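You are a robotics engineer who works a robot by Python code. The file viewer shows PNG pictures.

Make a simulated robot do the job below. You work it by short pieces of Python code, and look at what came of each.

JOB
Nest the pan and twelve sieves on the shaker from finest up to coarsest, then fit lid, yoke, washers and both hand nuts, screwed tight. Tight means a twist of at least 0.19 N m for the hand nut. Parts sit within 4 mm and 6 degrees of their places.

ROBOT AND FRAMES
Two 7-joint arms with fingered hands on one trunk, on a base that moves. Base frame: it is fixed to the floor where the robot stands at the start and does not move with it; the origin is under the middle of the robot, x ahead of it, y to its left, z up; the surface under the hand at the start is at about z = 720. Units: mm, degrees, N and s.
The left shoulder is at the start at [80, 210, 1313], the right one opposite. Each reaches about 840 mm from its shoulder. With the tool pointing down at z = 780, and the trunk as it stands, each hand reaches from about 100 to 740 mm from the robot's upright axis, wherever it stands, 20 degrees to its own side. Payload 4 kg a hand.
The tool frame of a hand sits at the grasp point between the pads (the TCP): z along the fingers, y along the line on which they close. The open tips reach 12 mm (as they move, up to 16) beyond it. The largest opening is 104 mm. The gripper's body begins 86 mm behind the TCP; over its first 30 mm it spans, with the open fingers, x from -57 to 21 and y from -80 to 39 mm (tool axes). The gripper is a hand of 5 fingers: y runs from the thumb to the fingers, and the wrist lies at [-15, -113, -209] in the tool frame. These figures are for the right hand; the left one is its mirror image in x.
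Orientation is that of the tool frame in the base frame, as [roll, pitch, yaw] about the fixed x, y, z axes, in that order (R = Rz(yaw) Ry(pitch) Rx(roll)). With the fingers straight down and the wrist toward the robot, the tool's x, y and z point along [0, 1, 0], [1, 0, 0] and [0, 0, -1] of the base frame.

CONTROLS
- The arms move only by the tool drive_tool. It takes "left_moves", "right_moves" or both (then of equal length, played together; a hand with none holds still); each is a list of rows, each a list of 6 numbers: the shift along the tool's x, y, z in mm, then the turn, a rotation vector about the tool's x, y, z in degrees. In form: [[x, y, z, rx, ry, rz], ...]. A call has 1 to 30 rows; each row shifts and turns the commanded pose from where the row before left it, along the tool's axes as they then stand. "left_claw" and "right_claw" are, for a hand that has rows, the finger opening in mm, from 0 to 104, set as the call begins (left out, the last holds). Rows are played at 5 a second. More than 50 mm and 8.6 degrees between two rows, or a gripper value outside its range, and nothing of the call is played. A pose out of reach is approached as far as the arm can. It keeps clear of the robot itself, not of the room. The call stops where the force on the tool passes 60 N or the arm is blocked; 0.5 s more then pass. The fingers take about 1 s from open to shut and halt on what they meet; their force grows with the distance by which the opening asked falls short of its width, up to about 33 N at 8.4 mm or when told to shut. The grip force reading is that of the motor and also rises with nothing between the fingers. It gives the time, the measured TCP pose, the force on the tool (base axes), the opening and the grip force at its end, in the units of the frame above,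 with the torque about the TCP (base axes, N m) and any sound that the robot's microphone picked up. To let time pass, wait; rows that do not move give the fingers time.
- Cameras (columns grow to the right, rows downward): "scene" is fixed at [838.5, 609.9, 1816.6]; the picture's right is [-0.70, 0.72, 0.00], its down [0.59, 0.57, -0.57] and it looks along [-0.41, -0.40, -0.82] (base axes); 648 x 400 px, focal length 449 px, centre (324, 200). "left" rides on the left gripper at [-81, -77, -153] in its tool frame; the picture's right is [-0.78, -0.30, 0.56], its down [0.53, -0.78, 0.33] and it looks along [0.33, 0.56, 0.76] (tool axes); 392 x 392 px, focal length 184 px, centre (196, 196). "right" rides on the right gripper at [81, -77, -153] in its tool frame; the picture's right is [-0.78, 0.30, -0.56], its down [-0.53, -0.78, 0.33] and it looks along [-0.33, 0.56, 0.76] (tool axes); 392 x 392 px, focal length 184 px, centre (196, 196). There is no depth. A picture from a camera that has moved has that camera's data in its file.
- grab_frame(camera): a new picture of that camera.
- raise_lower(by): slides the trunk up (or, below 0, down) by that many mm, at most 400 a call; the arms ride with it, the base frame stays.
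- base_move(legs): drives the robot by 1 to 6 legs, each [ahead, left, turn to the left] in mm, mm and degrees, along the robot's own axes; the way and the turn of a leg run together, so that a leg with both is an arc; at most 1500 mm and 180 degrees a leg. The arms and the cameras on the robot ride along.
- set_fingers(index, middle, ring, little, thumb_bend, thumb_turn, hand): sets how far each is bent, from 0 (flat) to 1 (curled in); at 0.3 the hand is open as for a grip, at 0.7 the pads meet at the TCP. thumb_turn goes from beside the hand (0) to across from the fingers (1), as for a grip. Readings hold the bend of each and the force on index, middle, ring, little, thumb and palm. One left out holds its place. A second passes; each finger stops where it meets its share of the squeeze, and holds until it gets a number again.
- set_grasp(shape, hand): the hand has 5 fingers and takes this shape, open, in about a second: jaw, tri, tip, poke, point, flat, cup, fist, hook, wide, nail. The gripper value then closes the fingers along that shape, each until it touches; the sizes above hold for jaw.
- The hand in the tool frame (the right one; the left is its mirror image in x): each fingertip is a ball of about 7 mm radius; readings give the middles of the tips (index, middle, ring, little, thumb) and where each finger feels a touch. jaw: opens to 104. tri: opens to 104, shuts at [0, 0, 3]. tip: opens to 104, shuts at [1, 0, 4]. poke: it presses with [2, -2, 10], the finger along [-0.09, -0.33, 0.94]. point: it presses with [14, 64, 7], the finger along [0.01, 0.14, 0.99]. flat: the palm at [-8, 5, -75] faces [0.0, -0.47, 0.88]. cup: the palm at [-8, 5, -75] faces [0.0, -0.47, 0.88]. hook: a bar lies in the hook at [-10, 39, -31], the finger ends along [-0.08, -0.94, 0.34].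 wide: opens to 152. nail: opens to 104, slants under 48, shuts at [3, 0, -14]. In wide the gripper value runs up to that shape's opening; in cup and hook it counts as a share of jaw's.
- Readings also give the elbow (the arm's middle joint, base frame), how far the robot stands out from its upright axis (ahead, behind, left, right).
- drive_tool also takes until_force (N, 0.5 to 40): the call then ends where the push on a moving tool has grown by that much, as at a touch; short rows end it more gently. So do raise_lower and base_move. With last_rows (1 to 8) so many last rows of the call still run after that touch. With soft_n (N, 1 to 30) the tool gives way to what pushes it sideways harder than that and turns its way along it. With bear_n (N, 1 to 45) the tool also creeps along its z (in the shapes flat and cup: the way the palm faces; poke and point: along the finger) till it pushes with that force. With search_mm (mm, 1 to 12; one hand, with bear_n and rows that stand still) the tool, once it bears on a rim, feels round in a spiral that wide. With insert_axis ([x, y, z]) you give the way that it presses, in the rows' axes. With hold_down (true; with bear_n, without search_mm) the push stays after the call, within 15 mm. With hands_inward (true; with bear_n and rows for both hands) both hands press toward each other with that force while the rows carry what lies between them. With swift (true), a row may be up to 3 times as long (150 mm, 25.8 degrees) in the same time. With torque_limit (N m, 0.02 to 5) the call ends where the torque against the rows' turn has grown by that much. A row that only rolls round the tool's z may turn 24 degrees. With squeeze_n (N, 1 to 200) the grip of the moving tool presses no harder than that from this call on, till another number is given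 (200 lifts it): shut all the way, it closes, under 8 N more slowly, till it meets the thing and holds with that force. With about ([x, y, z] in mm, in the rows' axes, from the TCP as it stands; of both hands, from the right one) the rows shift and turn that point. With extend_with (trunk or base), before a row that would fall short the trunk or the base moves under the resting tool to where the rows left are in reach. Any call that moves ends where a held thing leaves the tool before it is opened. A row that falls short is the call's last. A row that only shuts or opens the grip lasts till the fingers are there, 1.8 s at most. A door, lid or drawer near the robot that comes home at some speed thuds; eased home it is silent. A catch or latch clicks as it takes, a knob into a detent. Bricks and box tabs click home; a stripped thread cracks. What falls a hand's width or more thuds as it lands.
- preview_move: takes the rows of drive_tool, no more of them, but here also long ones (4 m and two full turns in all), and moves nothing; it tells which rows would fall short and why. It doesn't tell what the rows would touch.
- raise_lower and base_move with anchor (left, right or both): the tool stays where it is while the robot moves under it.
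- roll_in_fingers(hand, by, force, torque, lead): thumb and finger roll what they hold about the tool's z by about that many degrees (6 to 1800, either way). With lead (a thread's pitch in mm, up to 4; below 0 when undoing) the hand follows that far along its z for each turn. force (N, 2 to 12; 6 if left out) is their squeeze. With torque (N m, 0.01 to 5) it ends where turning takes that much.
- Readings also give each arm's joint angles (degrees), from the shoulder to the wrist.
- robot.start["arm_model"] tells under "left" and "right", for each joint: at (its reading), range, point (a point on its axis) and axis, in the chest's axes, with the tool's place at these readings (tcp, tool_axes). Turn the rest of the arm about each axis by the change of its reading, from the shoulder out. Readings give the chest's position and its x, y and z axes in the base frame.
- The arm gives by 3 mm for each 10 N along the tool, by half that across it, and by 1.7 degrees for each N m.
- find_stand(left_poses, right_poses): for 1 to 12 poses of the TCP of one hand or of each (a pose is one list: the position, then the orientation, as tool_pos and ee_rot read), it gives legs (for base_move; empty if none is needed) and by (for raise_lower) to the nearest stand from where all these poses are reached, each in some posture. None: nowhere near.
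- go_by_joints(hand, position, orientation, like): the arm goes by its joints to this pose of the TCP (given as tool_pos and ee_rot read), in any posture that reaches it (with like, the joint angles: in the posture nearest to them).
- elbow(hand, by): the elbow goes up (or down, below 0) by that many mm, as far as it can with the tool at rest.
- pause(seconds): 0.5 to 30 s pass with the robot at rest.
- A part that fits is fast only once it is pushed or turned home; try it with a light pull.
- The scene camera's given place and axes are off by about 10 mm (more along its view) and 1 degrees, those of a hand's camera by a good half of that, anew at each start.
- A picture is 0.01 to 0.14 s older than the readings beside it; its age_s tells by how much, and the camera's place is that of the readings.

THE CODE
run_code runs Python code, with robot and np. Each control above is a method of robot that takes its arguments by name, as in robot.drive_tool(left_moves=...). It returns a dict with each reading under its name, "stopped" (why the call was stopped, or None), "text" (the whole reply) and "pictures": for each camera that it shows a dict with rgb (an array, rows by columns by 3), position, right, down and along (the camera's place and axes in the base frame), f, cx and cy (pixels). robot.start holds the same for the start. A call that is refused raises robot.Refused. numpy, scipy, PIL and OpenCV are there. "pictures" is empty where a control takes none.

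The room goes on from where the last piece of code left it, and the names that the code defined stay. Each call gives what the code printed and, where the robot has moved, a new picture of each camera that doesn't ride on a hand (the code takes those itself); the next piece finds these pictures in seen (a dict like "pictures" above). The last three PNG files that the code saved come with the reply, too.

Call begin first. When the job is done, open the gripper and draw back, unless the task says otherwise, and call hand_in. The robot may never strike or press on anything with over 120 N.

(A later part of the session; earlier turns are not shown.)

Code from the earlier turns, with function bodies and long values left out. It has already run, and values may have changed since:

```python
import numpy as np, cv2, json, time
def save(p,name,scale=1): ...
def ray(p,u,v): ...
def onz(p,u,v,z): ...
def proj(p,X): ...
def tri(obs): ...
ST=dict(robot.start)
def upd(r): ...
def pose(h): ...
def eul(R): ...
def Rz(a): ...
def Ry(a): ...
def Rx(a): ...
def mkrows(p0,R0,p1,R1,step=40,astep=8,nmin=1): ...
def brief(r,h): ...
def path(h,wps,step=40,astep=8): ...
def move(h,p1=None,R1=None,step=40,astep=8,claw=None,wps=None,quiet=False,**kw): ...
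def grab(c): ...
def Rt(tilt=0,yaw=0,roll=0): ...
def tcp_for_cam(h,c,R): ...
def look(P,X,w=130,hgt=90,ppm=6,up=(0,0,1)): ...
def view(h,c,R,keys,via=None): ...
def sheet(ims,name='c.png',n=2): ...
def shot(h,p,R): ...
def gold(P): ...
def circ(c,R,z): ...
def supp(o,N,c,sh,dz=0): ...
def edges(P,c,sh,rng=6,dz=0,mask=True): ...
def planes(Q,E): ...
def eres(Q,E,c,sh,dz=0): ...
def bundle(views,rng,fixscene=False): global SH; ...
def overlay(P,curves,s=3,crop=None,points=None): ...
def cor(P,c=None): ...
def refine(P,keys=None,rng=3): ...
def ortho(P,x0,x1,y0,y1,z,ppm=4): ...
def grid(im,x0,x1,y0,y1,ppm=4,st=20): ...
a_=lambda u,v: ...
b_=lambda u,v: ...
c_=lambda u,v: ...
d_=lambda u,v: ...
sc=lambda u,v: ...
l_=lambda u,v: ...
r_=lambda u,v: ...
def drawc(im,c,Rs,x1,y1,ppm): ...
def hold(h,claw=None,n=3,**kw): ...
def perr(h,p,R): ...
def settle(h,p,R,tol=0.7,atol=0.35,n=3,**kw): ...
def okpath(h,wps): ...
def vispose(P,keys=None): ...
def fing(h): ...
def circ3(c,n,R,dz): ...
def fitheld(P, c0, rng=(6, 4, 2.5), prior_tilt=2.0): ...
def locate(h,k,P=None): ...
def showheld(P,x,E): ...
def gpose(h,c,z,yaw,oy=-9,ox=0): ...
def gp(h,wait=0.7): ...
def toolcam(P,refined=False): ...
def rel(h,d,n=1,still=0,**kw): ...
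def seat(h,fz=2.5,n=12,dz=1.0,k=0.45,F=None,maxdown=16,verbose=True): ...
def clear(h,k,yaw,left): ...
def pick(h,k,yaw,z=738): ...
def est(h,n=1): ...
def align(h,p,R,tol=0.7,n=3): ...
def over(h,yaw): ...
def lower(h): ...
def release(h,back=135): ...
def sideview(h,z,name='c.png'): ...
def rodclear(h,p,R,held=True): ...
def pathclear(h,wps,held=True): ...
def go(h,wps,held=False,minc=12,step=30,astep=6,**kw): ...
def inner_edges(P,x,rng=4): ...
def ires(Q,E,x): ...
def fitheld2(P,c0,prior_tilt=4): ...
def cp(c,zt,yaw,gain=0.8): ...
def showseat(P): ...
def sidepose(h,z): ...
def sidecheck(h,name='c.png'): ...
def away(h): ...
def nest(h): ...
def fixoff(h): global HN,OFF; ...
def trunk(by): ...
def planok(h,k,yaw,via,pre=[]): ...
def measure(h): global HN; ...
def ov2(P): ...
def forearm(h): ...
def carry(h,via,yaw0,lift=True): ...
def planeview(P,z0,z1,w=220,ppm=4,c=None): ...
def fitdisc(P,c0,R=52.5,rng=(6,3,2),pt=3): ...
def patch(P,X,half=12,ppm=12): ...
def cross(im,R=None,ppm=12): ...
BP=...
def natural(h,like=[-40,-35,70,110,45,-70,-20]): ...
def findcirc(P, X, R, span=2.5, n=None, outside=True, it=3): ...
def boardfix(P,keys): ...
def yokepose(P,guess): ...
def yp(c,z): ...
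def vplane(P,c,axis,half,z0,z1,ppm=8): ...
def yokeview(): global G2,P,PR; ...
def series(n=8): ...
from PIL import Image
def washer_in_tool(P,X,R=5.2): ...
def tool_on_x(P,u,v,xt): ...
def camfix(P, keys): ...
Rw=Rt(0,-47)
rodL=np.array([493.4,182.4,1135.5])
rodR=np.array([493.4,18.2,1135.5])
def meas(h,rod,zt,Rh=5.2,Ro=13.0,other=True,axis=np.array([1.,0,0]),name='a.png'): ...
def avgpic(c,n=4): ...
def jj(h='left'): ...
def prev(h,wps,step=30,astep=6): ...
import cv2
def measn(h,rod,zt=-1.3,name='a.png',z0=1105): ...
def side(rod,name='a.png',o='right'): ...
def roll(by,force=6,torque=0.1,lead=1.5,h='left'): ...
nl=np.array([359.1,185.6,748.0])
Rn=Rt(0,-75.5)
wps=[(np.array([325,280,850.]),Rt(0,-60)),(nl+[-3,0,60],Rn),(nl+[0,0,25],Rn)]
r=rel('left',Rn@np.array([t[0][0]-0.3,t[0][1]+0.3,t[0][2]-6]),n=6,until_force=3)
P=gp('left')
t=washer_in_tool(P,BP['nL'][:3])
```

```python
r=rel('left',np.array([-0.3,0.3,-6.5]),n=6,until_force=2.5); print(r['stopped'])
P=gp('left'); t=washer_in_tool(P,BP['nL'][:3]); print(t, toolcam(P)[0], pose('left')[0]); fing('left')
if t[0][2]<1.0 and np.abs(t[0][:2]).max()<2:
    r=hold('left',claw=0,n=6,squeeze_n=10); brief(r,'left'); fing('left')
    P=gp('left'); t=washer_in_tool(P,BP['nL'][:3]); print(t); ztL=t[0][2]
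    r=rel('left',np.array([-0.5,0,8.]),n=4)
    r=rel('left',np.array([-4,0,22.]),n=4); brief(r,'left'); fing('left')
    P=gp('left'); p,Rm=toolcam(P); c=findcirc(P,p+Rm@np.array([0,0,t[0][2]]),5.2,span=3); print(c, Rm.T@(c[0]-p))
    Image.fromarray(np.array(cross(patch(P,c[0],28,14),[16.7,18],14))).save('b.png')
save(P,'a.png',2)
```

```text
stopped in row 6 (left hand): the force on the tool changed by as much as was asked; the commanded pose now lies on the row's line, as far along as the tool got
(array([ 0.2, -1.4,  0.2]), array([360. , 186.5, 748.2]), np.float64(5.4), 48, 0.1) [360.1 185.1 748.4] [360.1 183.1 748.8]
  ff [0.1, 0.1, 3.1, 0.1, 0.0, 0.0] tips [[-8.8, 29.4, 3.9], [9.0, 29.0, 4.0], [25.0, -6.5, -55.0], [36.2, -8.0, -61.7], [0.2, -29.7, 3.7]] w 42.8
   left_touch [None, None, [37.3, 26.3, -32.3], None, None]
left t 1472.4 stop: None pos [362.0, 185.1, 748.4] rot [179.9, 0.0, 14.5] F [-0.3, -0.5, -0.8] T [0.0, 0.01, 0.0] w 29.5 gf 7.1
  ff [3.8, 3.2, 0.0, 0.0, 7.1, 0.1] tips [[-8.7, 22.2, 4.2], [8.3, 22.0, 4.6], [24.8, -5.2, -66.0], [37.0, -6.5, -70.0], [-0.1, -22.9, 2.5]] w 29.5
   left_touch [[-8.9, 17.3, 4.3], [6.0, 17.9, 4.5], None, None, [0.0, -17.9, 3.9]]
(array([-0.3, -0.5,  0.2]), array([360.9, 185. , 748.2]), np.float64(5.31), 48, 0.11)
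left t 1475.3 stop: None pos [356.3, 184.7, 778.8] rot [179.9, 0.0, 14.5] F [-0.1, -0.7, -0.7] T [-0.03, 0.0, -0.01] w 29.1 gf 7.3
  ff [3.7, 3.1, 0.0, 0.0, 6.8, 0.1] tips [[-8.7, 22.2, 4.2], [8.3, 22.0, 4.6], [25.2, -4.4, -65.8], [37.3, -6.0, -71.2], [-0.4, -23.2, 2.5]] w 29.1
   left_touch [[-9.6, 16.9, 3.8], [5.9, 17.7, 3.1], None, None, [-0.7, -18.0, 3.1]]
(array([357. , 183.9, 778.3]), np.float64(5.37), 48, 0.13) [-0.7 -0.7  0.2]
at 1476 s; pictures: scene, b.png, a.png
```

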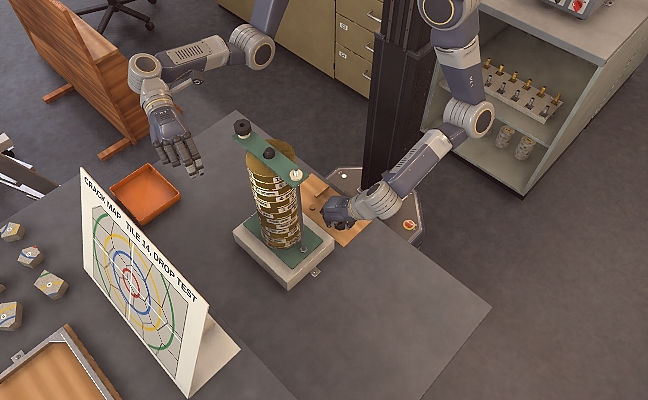

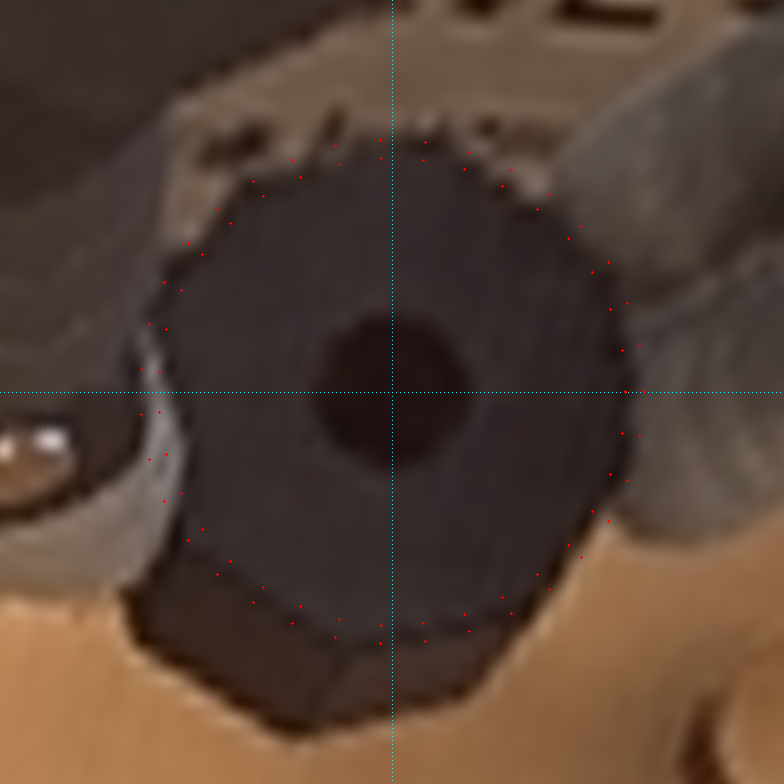

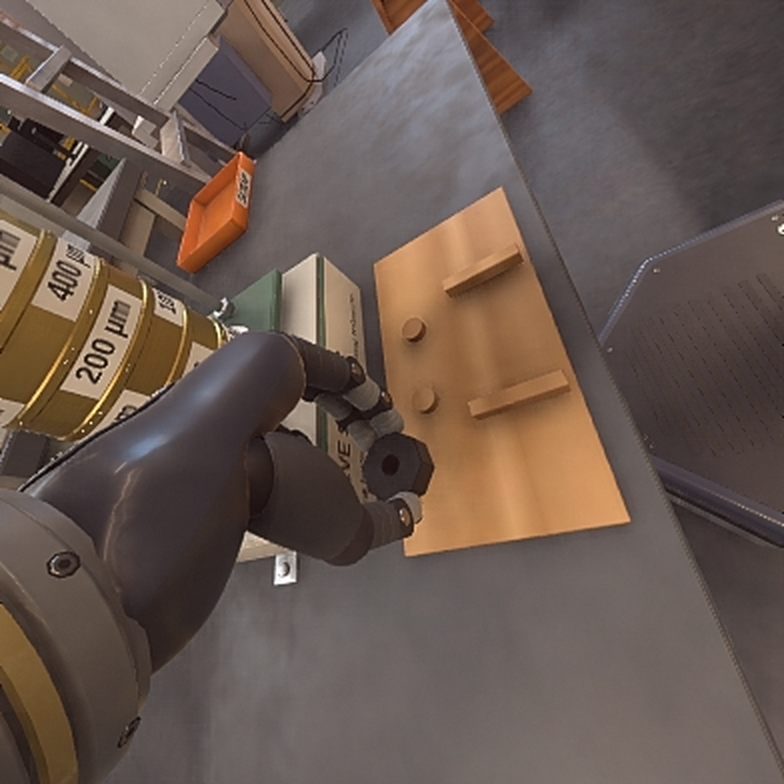

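```python
r=move('left',wps=[(np.array([348,186,820.]),Rn),(np.array([345,190,850.]),Rw)],step=15,astep=5,quiet=True); jj()
for by in (-40,-40,-40):
    if ST['left_joint angles'][0]<0:
        r=upd(robot.elbow(hand='left',by=by)); jj()
wps=[(np.array([350,250,1000.]),Rw),(np.array([385,250,1185.]),Rw),(rodL+[0,0,48],Rw)]
pv=prev('left',wps); print(pv)
if 'every row' in pv[1] and ST['left_joint angles'][0]>-5:
    r=move('left',wps=wps,step=28,astep=6); jj(); fing('left')
    print([l for l in r['text'].split('\n') if 'reach' in l or 'allow' in l])
    o=measn('left',rodL,zt=0.2,z0=1120)
    print(findcirc(o['P'],rodL,4.0,span=2,outside=False))
```

```text
[-53.2, -27.2, 48.8, 102.7, 48.4, -58.4, -51.2] [-19.5, 322.0, 1071.4] [344.5 190.4 850.9]
[-3.5, -14.6, 18.6, 102.7, 38.5, -72.7, -67.7] [-10.2, 209.9, 1044.7] [344.5 190.4 851. ]
[-3.7, -14.6, 18.8, 102.7, 38.6, -72.7, -67.6] [-12.9, 211.6, 1044.6] [344.5 190.4 851.1]
[-3.7, -14.6, 18.8, 102.7, 38.6, -72.7, -67.6] [-12.9, 211.6, 1044.6] [344.4 190.4 851.1]
(18, 'every row is in reach\nleft fingertips at the last pose, as now bent (base frame): [[502.0, 161.0, 1178.0], [515.0, 173.0, 1178.0], [509.0, 203.0, 1248.0], [516.0, 213.0, 1253.0], [477.0, 199.0, 1179.0]]')
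left t 1485.8 stop: None pos [493.8, 182.0, 1181.7] rot [180.0, 0.2, 43.1] F [-0.5, 0.5, 0.5] T [-0.02, -0.01, -0.01] w 27.9 gf 7.2
[47.8, 65.2, -50.9, 100.1, 73.5, -93.1, -9.4] [251.1, 418.1, 1194.6] [ 493.8  182.  1181.7]
  ff [4.3, 2.9, 0.1, 0.0, 6.6, 0.0] tips [[-8.7, 22.2, 4.2], [8.7, 22.0, 3.7], [25.2, -4.4, -65.8], [37.3, -6.0, -71.2], [0.4, -23.7, 2.8]] w 27.9
   left_touch [[-8.6, 17.1, 4.5], [6.6, 18.4, 3.8], None, None, [0.2, -16.9, 2.8]]
["left joints allow a turn about the tool's z of: [140.0, -170.0]"]
hole [ 493.   181.1 1183.2] 5.36 48 0.06 tool [-0.7 -0.4  0.2]
tcp [ 493.9  181.3 1183.4] [ 494.   182.1 1181.5]
(array([ 492.4,  182.4, 1135.5]), np.float64(3.03), 48, 0.25)
at 1487 s; pictures: scene, a.png
```

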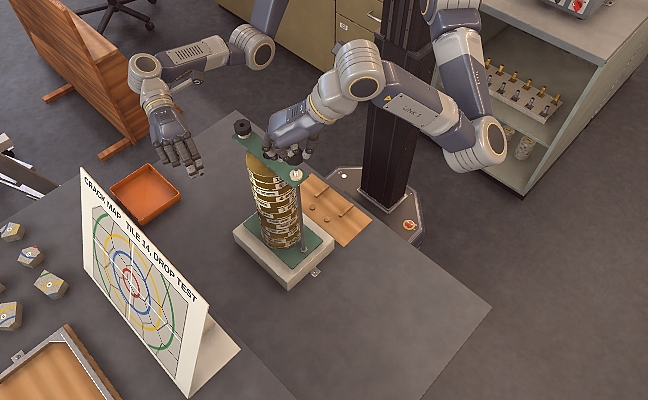

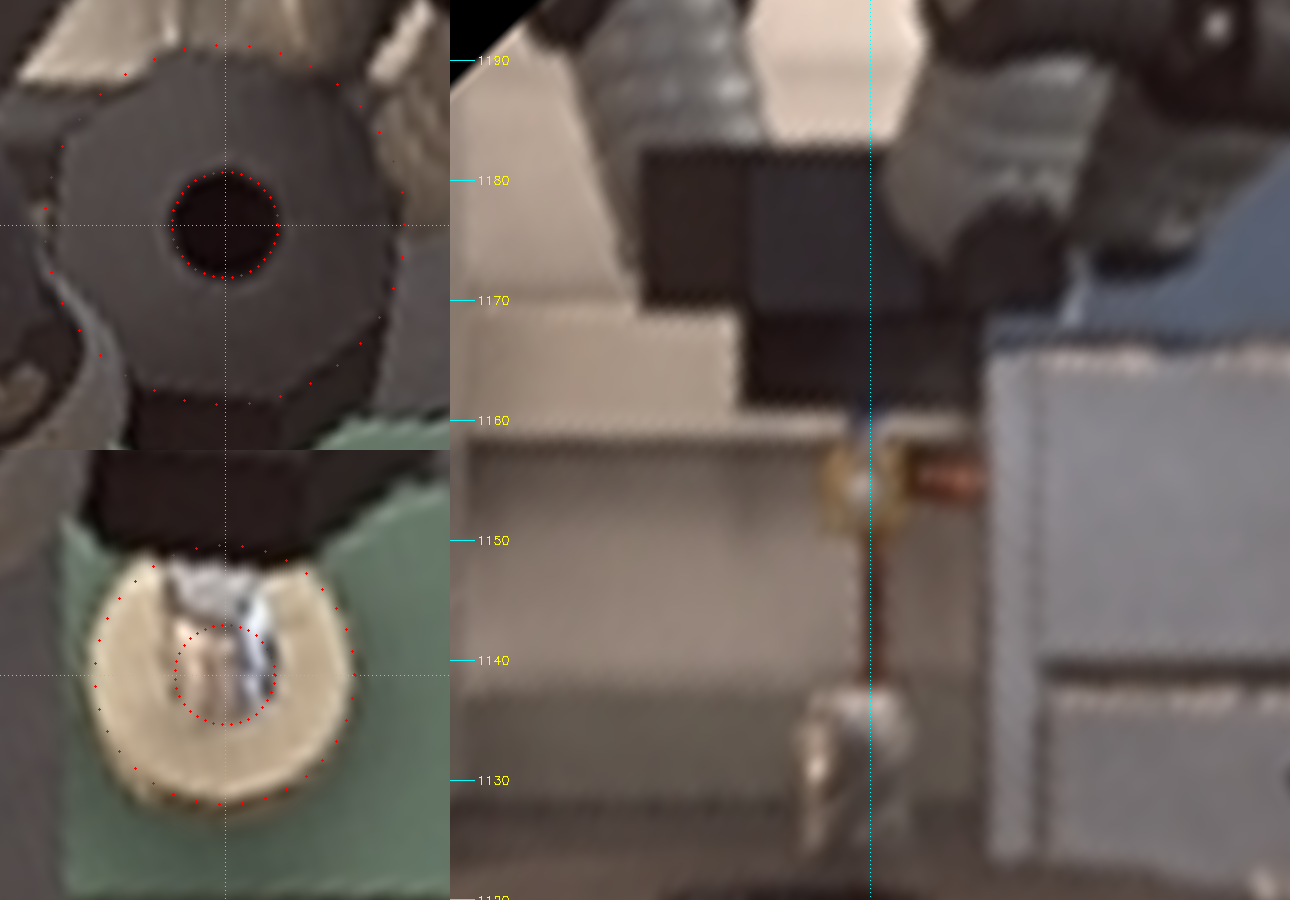

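```python
r=rel('left',np.array([-0.5,0.6,-21.]),n=7,until_force=2); print(r['stopped'])
o=measn('left',rodL,zt=0.2,z0=1105)
```

```text
None
hole [ 492.1  183.4 1161.9] 5.4 48 0.1 tool [-1.  -0.5  0.2]
tcp [ 493.2  183.7 1162.1] [ 493.3  182.9 1160.6]
at 1489 s; pictures: scene, a.png
```

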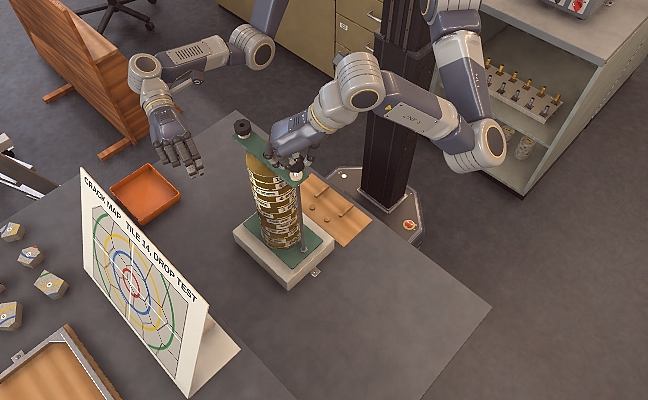

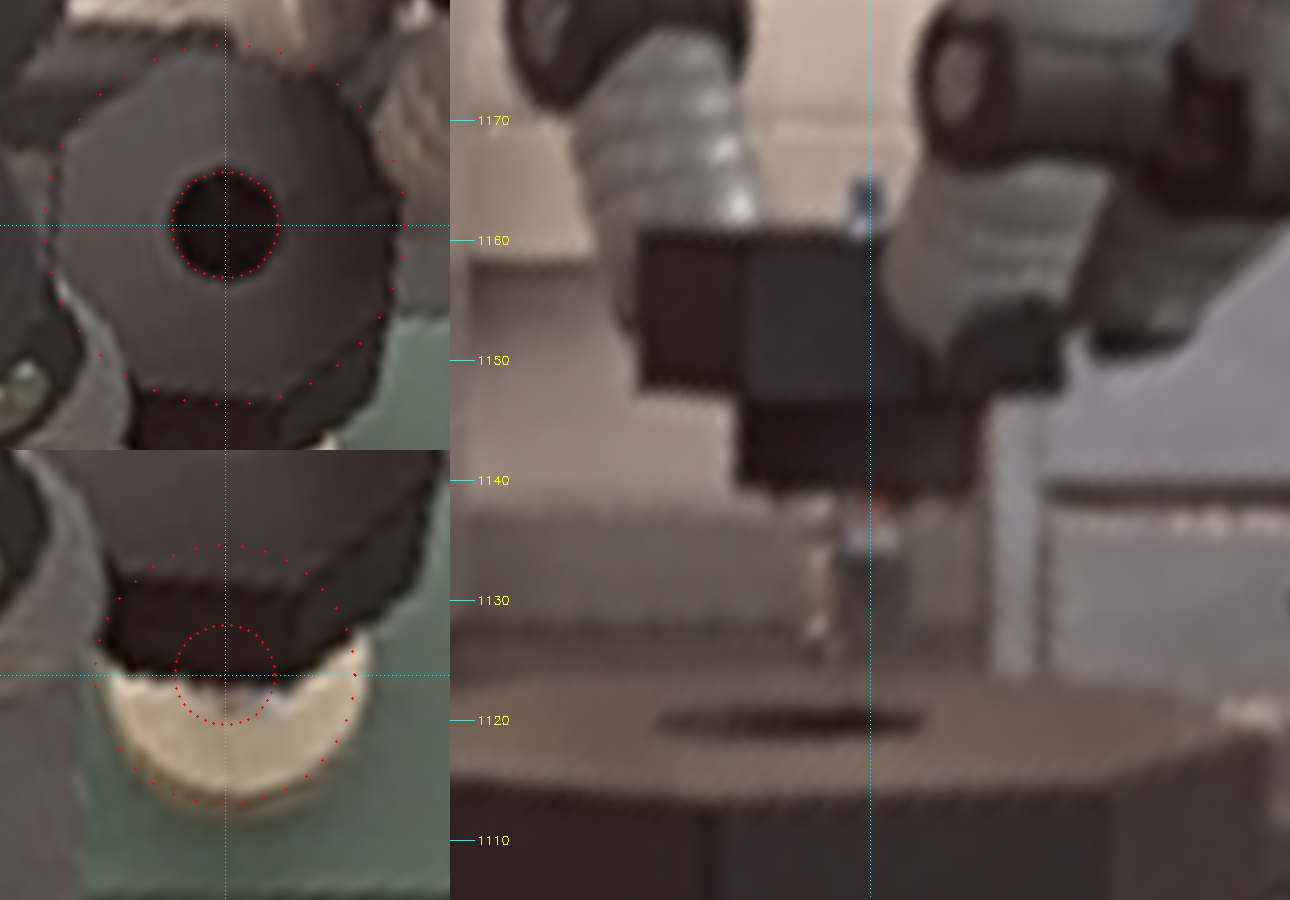

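```python
r=rel('left',np.array([-0.1,-1.1,-0.5]),n=1,still=2)
o=measn('left',rodL,zt=0.2,z0=1105,name='b.png')
r=rel('left',np.array([0,0,-9.]),n=13,until_force=2.0); print(r['stopped'])
r=hold('left',n=3); brief(r,'left'); print(ST['left_mean force']); fing('left')
o=measn('left',rodL,zt=0.2,z0=1105)
```

```text
hole [ 494.1  180.5 1161.5] 5.39 48 0.09 tool [-1.  -0.5  0.2]
tcp [ 495.2  180.8 1161.7] [ 493.   180.2 1160.2]
None
left t 1494.8 stop: None pos [492.6, 182.3, 1152.0] rot [180.0, 0.2, 43.1] F [-0.8, 0.5, -0.7] T [-0.01, -0.01, 0.0] w 28.0 gf 6.7
[-0.17, -0.22, -0.52]
  ff [4.1, 2.9, 0.0, 0.1, 6.7, 0.0] tips [[-8.7, 22.2, 4.2], [8.7, 22.0, 3.7], [25.2, -4.4, -65.8], [37.3, -6.0, -71.2], [-0.3, -23.1, 3.6]] w 28.0
   left_touch [[-8.5, 17.1, 4.4], [5.7, 17.7, 4.3], None, None, [-0.2, -16.7, 2.3]]
hole [ 492.6  181.9 1152.4] 5.35 48 0.06 tool [-0.5 -0.4  0.2]
tcp [ 493.2  182.  1152.6] [ 492.6  182.3 1152.1]
at 1496 s; pictures: scene, b.png, a.png
```

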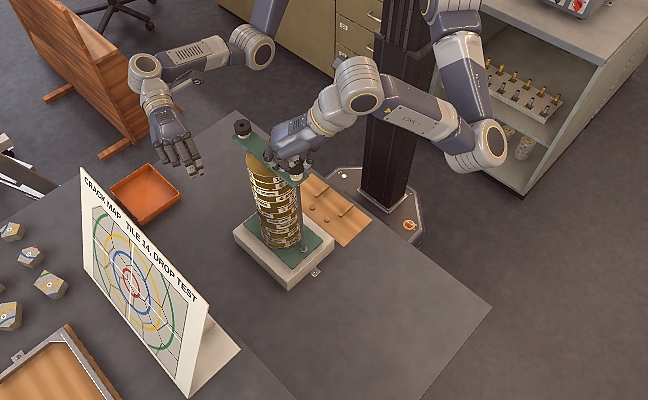

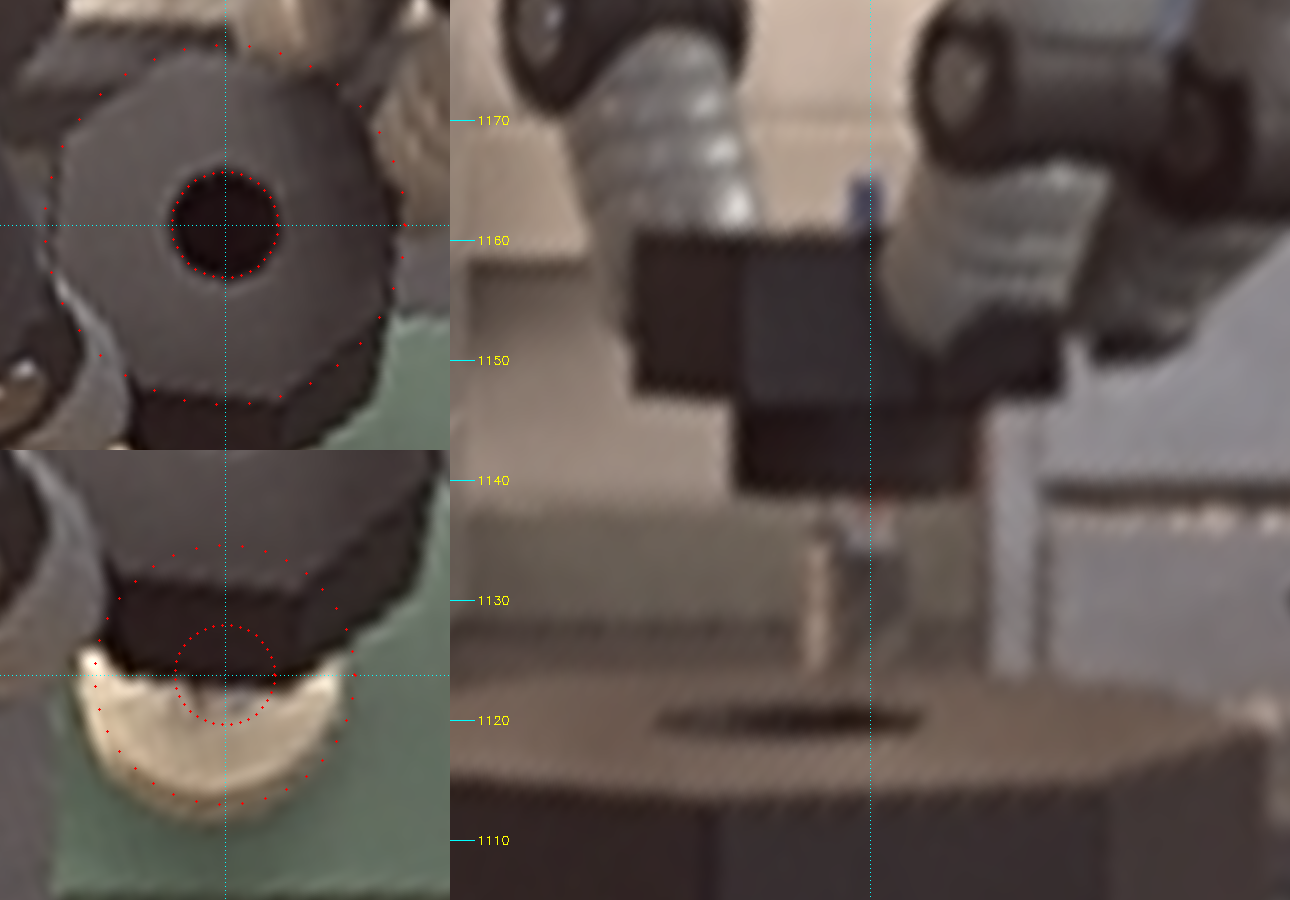

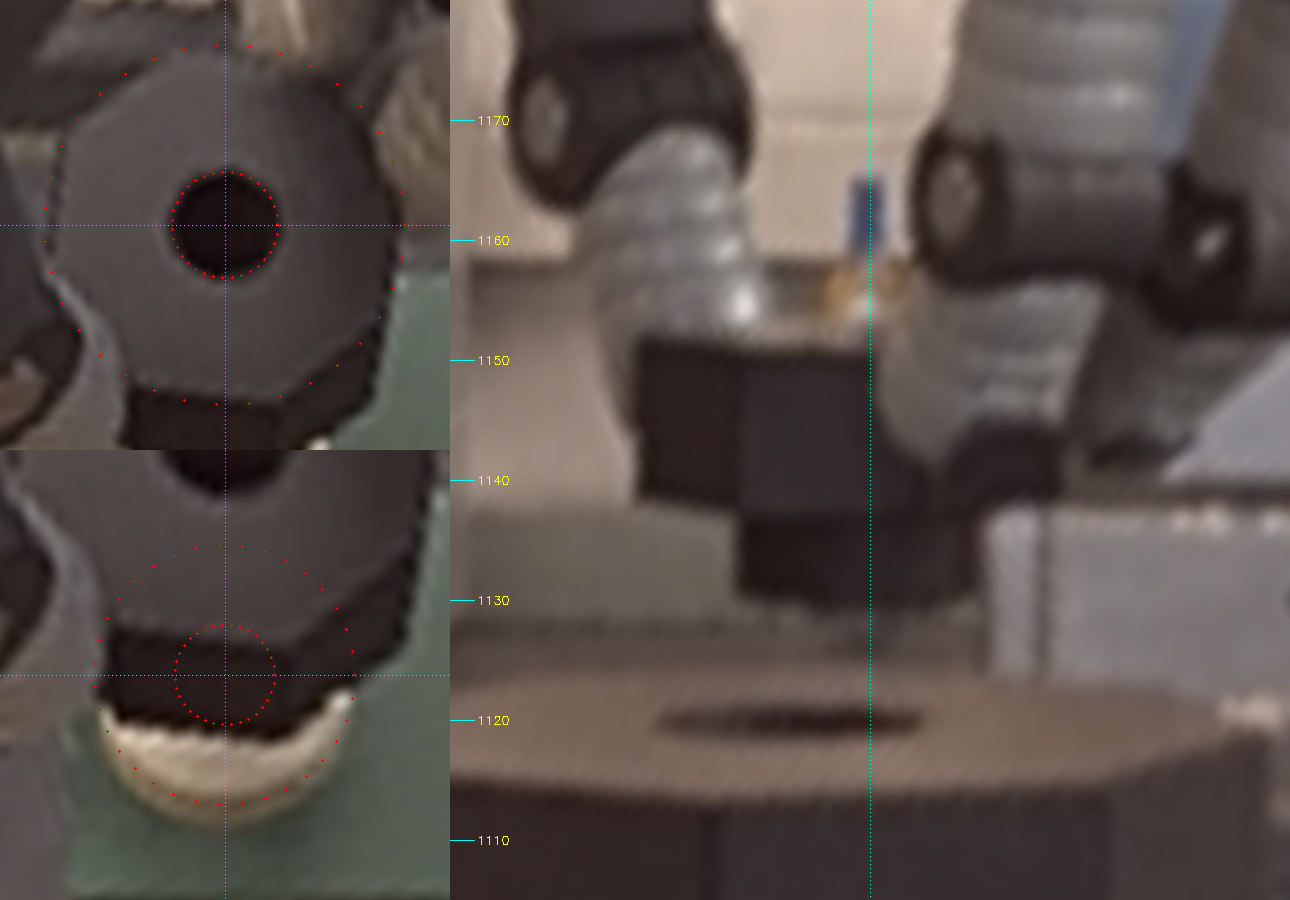

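```python
seat('left',fz=2.0,n=14,dz=0.8,maxdown=10)
fing('left')
o=measn('left',rodL,zt=0.0,z0=1105,name='b.png')
rows=[[0,0,0,0,0,8.0]]*11
pv=robot.preview_move(left_moves=rows)['text'][:200]; print(pv)
if 'every row' in pv and pose('left')[0][2]<1149.5:
    r=upd(robot.drive_tool(left_moves=rows,about=[-0.5,-0.4,0],bear_n=3,soft_n=2.5,torque_limit=0.15))
    brief(r,'left'); jj()
    o=measn('left',rodL,zt=0.0,z0=1105)
```

```text
[-0.   0.  -0.8] [492.3, 182.5, 1151.3] [ 0.2  0.1 -0.3] [-0.03, 0.0, 0.02] [4.7, 3.2, 0.0, 0.0, 6.8]
   [ 0.   0.  -0.8] [492.8, 182.6, 1150.4] [ 0.2  0.1 -0.2] [0.02, 0.02, 0.01] [4.7, 3.0, 0.0, 0.0, 6.8]
   [ 0.   0.  -0.8] [492.4, 181.8, 1149.3] [ 0.7  0.2 -0.3] [-0.01, -0.05, 0.03] [4.7, 3.2, 0.1, 0.1, 6.9]
   [ 0.3  0.1 -0.8] [492.3, 182.0, 1149.0] [-0.1  0.6 -1.4] [-0.02, 0.0, 0.0] [4.6, 2.9, 0.0, 0.0, 7.1]
   [-0.   0.  -0.8] [492.3, 181.9, 1148.9] [-0.1  1.1 -1.1] [0.01, 0.02, 0.04] [4.6, 2.9, 0.1, 0.0, 7.1]
   [-0.   0.5 -0.8] [493.2, 183.3, 1147.2] [1.5 0.5 2.5] [-0.03, -0.02, -0.01] [6.0, 4.1, 0.0, 0.1, 9.1]
   [0.7 0.2 0. ] [493.1, 183.3, 1147.3] [1.4 0.7 3. ] [-0.03, 0.01, 0.03] [6.0, 4.1, 0.1, 0.1, 9.1]
   [0.7 0.3 0. ] [493.0, 183.3, 1146.9] [-1.4 -0.4  2. ] [-0.07, 0.02, -0.02] [5.9, 3.0, 0.1, 0.1, 9.2]
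   [-0.6 -0.2  0. ] [492.8, 183.3, 1146.8] [ 1.1 -0.2  3.6] [-0.01, -0.02, -0.04] [6.2, 3.7, 0.0, 0.0, 8.9]
   [ 0.5 -0.1  0. ] [493.0, 183.3, 1146.9] [-0.5 -0.1  2.1] [-0.02, 0.03, -0.04] [5.8, 3.3, 0.0, 0.1, 9.3]
  ff [5.8, 3.3, 0.0, 0.1, 9.3, 0.1] tips [[-8.5, 22.5, 4.1], [8.9, 20.8, 4.4], [25.2, -4.4, -65.8], [37.3, -6.0, -71.2], [-1.0, -23.2, 3.1]] w 28.7
   left_touch [[-8.9, 17.3, 3.5], [6.3, 16.9, 3.2], None, None, [-0.8, -17.1, 2.2]]
hole [ 493.5  183.3 1148.1] 5.38 48 0.08 tool [-0.9 -0.3  0. ]
tcp [ 494.3  183.6 1148.1] [ 493.   183.3 1146.9]
every row is in reach
left fingertips at the last pose, as now bent (base frame): [[472.0, 174.0, 1142.0], [486.0, 162.0, 1142.0], [515.0, 169.0, 1212.0], [525.0, 162.0, 1217.0], [510.0, 200.0, 1143.0
left t 1510.1 stop: None pos [493.8, 180.9, 1146.7] rot [180.0, -0.1, -44.8] F [0.1, -1.9, 2.1] T [0.0, 0.03, 0.05] w 29.2 gf 10.0
[30.9, 79.0, -63.3, 59.2, 104.3, -116.3, -98.4] [322.6, 377.5, 1267.0] [ 493.8  180.9 1146.7]
hole [ 492.9  182.2 1148.2] 5.27 48 0.07 tool [-0.7 -0.2  0. ]
tcp [ 493.2  181.6 1148.2] [ 493.9  181.  1146.7]
at 1511 s; pictures: scene, b.png, a.png
```

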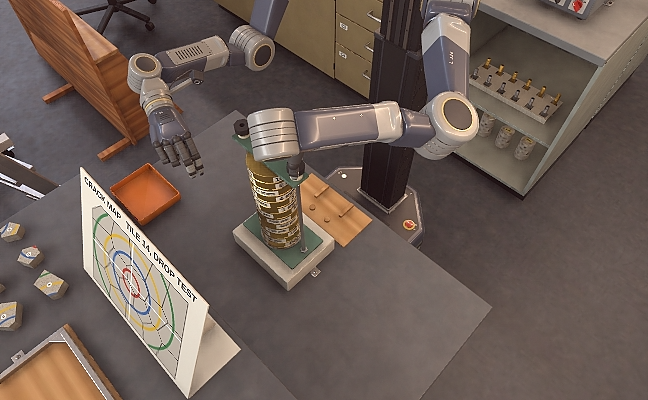

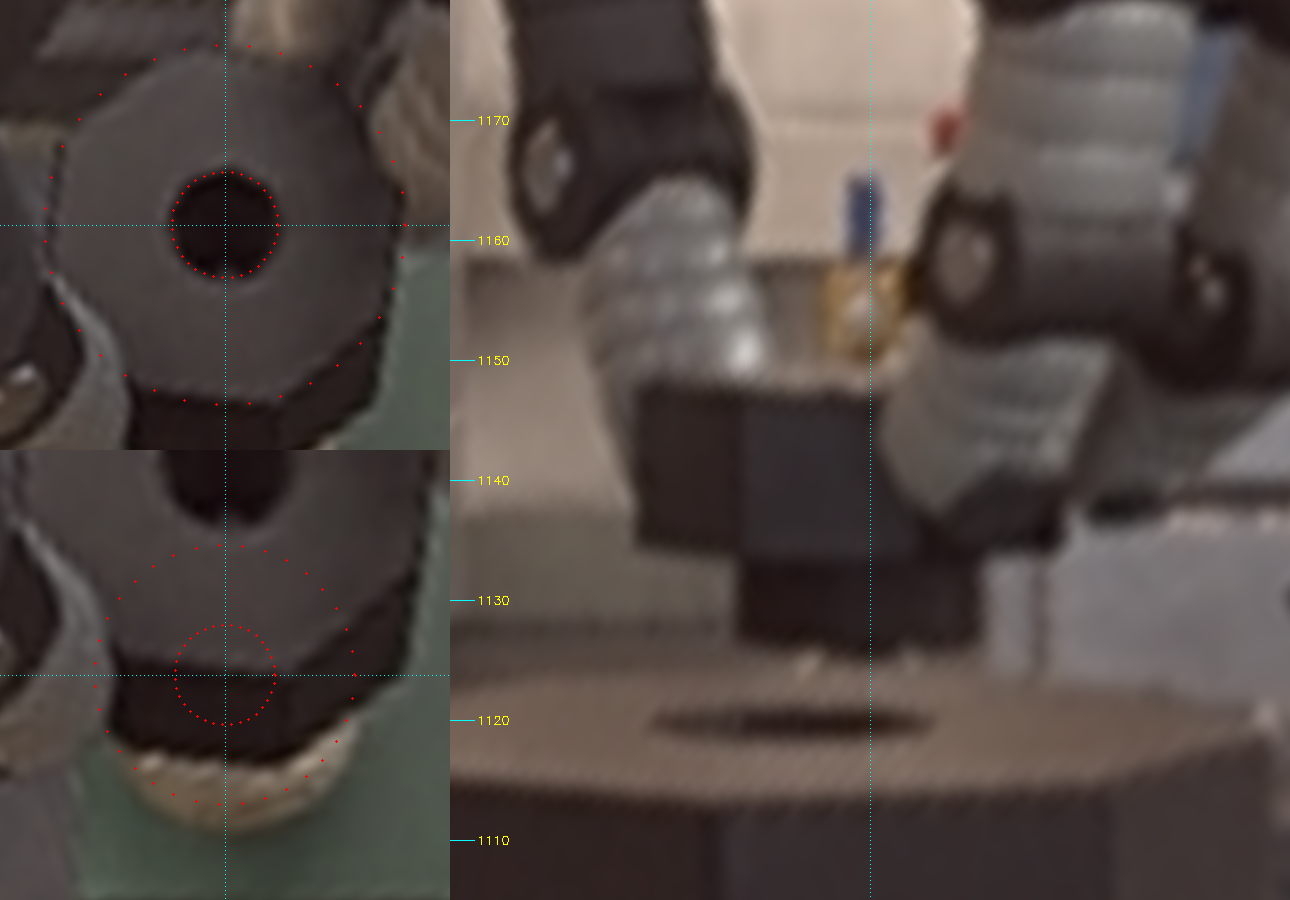

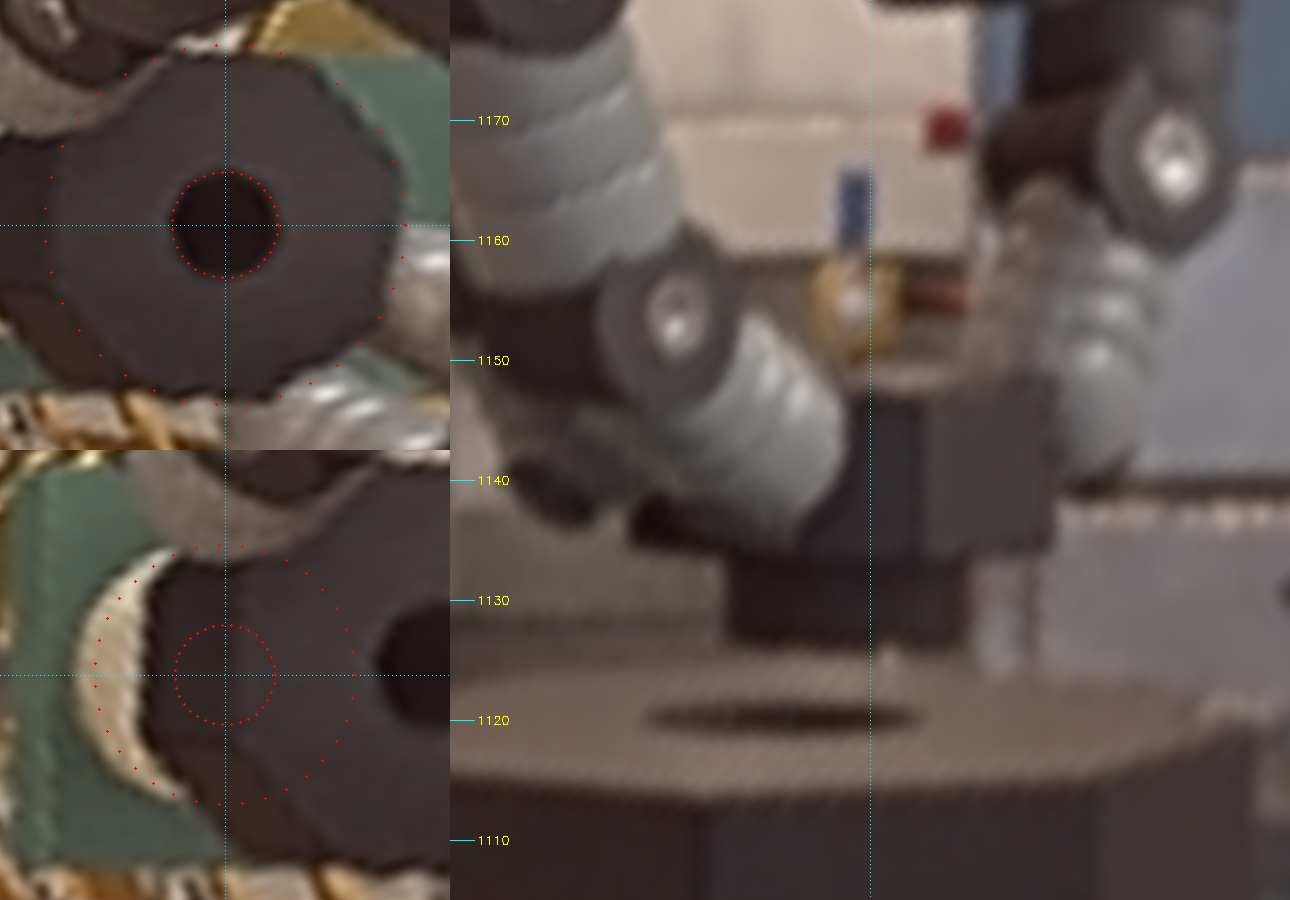

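```python
r=rel('left',np.array([0,0,0.8]),n=1)
r=hold('left',claw=50,n=5)
r=rel('left',np.array([0,0,35.]),n=4)
r=move('left',rodL+[0,0,50],Rw,step=10,astep=8); jj()
r=upd(robot.set_grasp(shape='tip',hand='left'))
r=hold('left',claw=46,n=5)
def onto(rod,ztop,R,depth=3.3):
    P=gp('left'); t=washer_in_tool(P,np.r_[rod[:2],ztop],5.3); print(t)
    if t[0][2]>22:
        rel('left',R@np.array([t[0][0]-0.3,t[0][1],t[0][2]-19]),n=4)
        P=gp('left'); t=washer_in_tool(P,np.r_[rod[:2],ztop],5.3); print(t)
    r=rel('left',R@np.array([t[0][0]-0.3,t[0][1],t[0][2]+depth]),n=6,until_force=3); print(r['stopped'])
    P=gp('left'); t=washer_in_tool(P,np.r_[rod[:2],ztop],5.3); print(t); jj()
    return t[0]
t=onto(rodL,1147.5,Rw)
side(rodL,'b.png')
if np.abs(t[:2]).max()<2:
    r=roll(720,torque=0.12); side(rodL)
```

```text
left t 1517.3 stop: None pos [491.7, 182.6, 1186.6] rot [179.6, 0.0, 43.1] F [-1.2, -0.7, -1.2] T [0.0, -0.01, 0.01] w 49.9 gf 0.1
[61.4, 94.6, -79.9, 100.6, 101.0, -61.8, -7.5] [206.1, 480.8, 1350.5] [ 491.7  182.6 1186.6]
(array([ 0.6, -0.5, 37.8]), array([ 491.2,  182.1, 1147.5]), np.float64(5.35), 48, 0.14)
(array([ 1.1,  1.1, 20. ]), array([ 493.6,  181.7, 1147.5]), np.float64(5.4), 48, 0.09)
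None
(array([-0.5, -0.3, -3.5]), array([ 492. ,  182.4, 1147.5]), np.float64(5.36), 48, 0.14)
[61.1, 89.7, -84.5, 101.0, 95.7, -58.8, -8.3] [208.3, 479.3, 1326.8] [ 494.4  183.2 1142.8]
['time: 1569.7', 'left_tool_pos: [493.2, 183.8, 1139.7]', 'left_ee_rot: [-179.8, 0.1, 43.0]', 'left_mean force: [0.4, -0.66, 0.12]', 'left_torque: [-0.01, -0.02, 0.0]', 'left_gripper_width: 40.7', 'fingers rolled: 717.0', 'strokes: 21']
at 1570 s; pictures: scene, b.png, a.png
```

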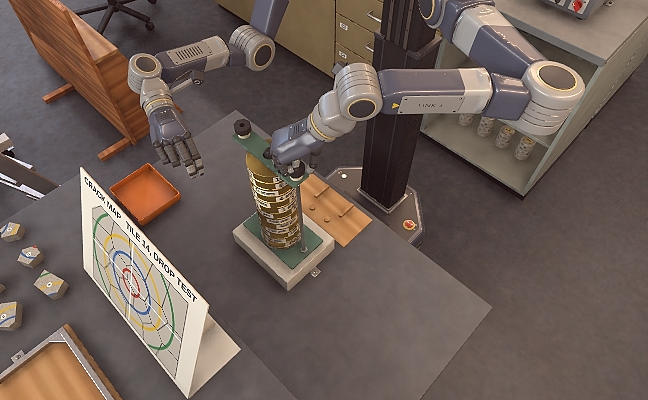

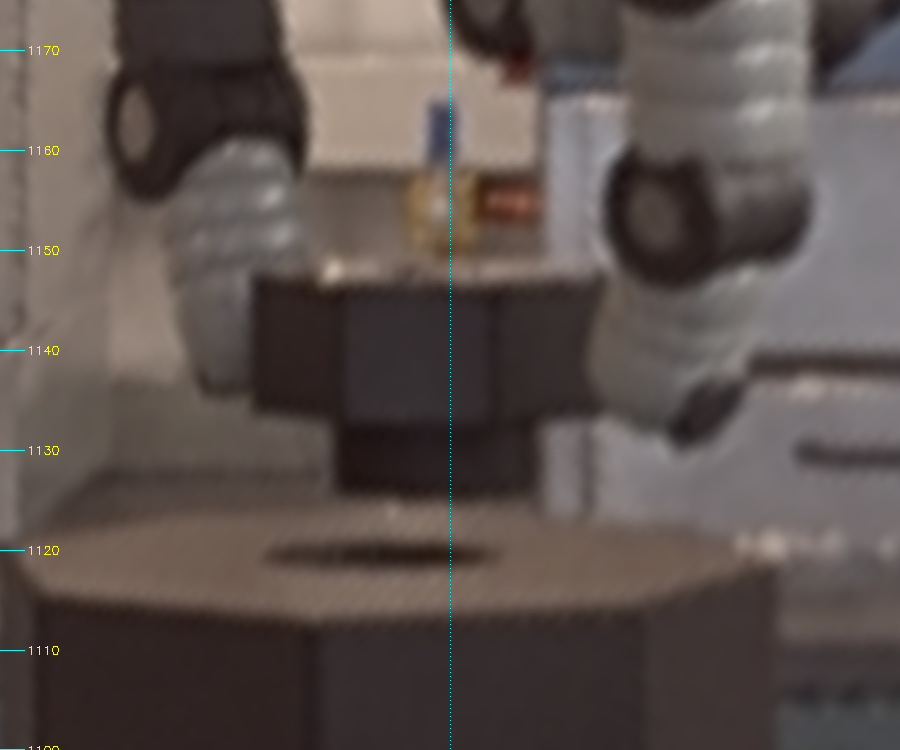

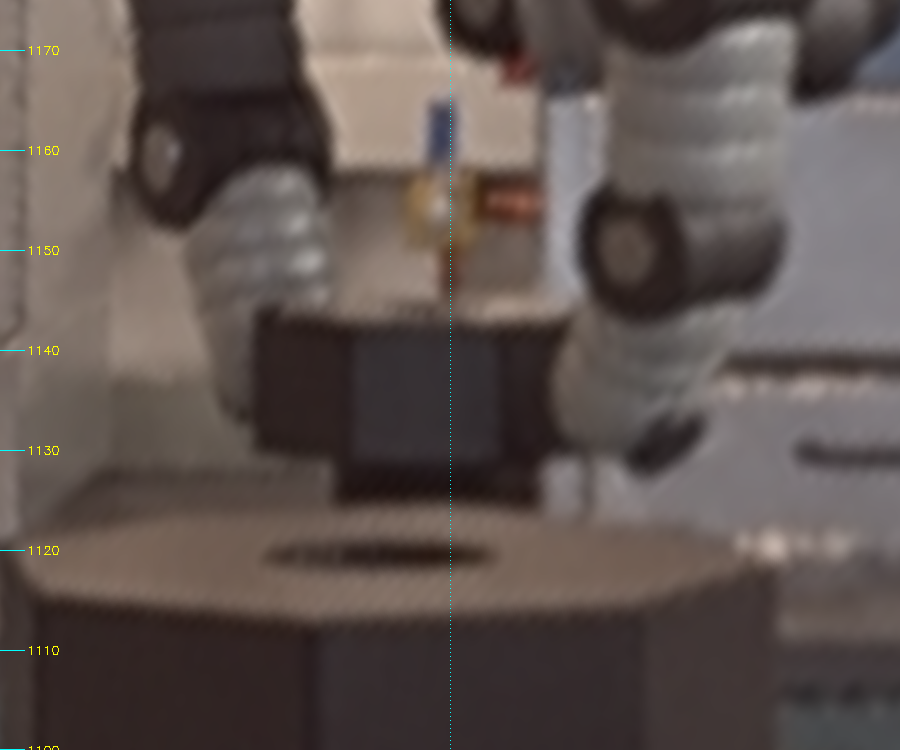

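```python
r=roll(360,torque=0.12); side(rodL)
P=gp('left'); save(P,'b.png',2)
```

```text
['time: 1603.6', 'left_tool_pos: [493.8, 185.0, 1138.9]', 'left_ee_rot: [-179.9, 0.1, 42.3]', 'left_torque: [0.0, 0.02, 0.0]', 'left_gripper_width: 52.2', 'fingers rolled: 350.0', 'strokes: 11', 'stopped: the twist at the wrist rose to the torque asked for']
at 1604 s; pictures: scene, a.png, b.png
```

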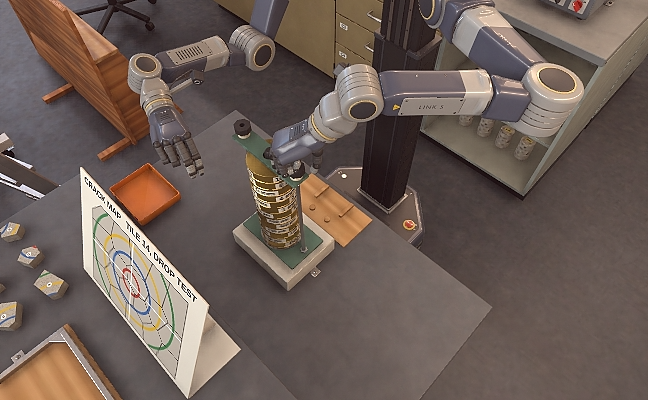

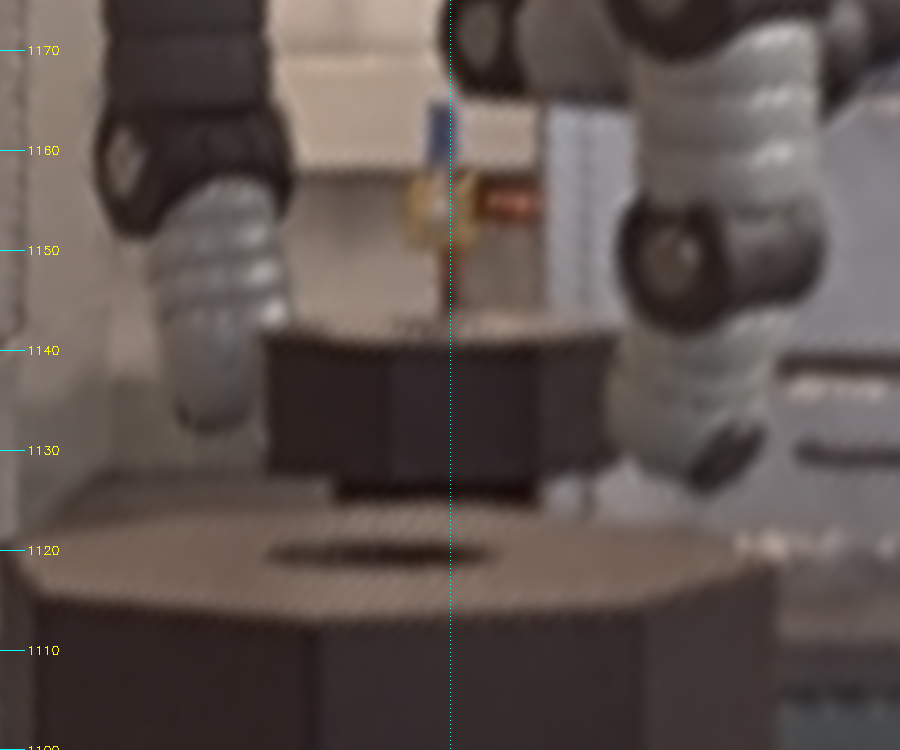

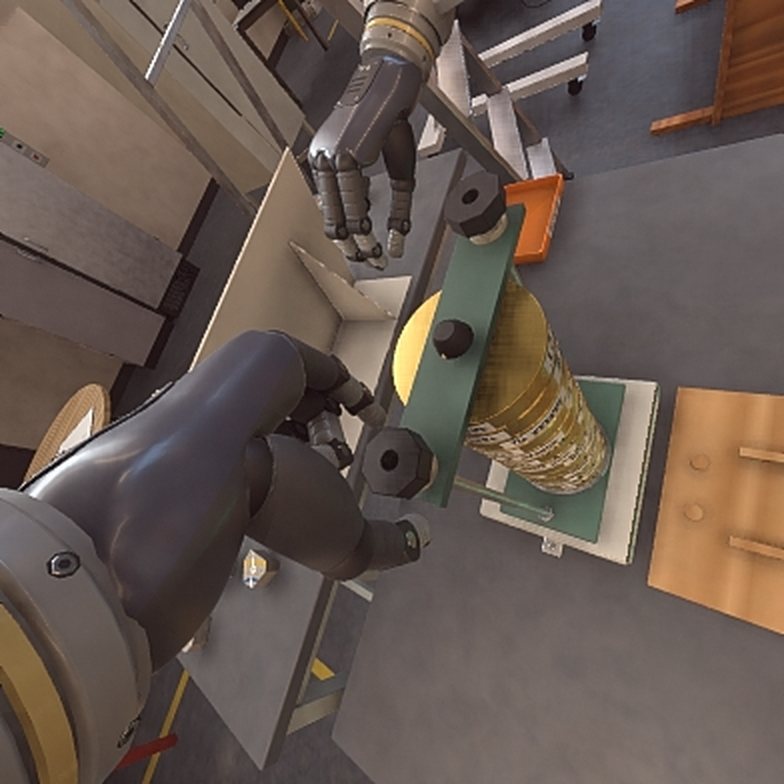

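```python
r=rel('left',np.array([0,0,48.]),n=5)
r=upd(robot.set_grasp(shape='tri',hand='left'))
r=hold('left',claw=46,n=5)
from scipy.ndimage import map_coordinates
def octyaw(P,c):
    # flat normal azimuth (deg, mod 45) from the top face's outline
    Pc=cor(P); g=P['rgb'].astype(float)
    best=[]
    for a0 in np.arange(0,45,0.5):
        s=0
        pts_in=[];pts_out=[]
        for k in range(8):
            a=np.radians(a0+45*k); n=np.array([np.cos(a),np.sin(a),0]); t=np.array([-n[1],n[0],0])
            for u in np.linspace(-6,6,9):
                pts_in.append(c+n*15.9+t*u); pts_out.append(c+n*17.4+t*u)
        ui=np.array(proj(Pc,np.array(pts_in))); uo=np.array(proj(Pc,np.array(pts_out)))
        if ui.shape[0]==2: ui=ui.T; uo=uo.T
        d=[np.abs(map_coordinates(g[...,ch],[ui[:,1]-.5,ui[:,0]-.5],order=1)-map_coordinates(g[...,ch],[uo[:,1]-.5,uo[:,0]-.5],order=1)) for ch in range(3)]
        best.append((np.sqrt(np.sum(d,0)).mean(),a0))
    return max(best)[1]
P=gp('left'); ims=[]
for rod in (rodL,rodR):
    c=findcirc(P,np.r_[rod[:2],1142.],5.3,span=3); print(c, octyaw(P,c[0]))
    ims.append(cv2.resize(np.array(cross(patch(P,c[0],24,12),[16.7,18],12)),(576,576)))
Image.fromarray(np.hstack(ims)).save('a.png')
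side(rodR,'b.png')
```

```text
(array([ 493.1,  182.4, 1142. ]), np.float64(5.3), 48, 0.1) 12.0
(array([ 493.5,   18.4, 1142. ]), np.float64(5.21), 48, 0.09) 15.5
at 1610 s; pictures: scene, a.png, b.png
```

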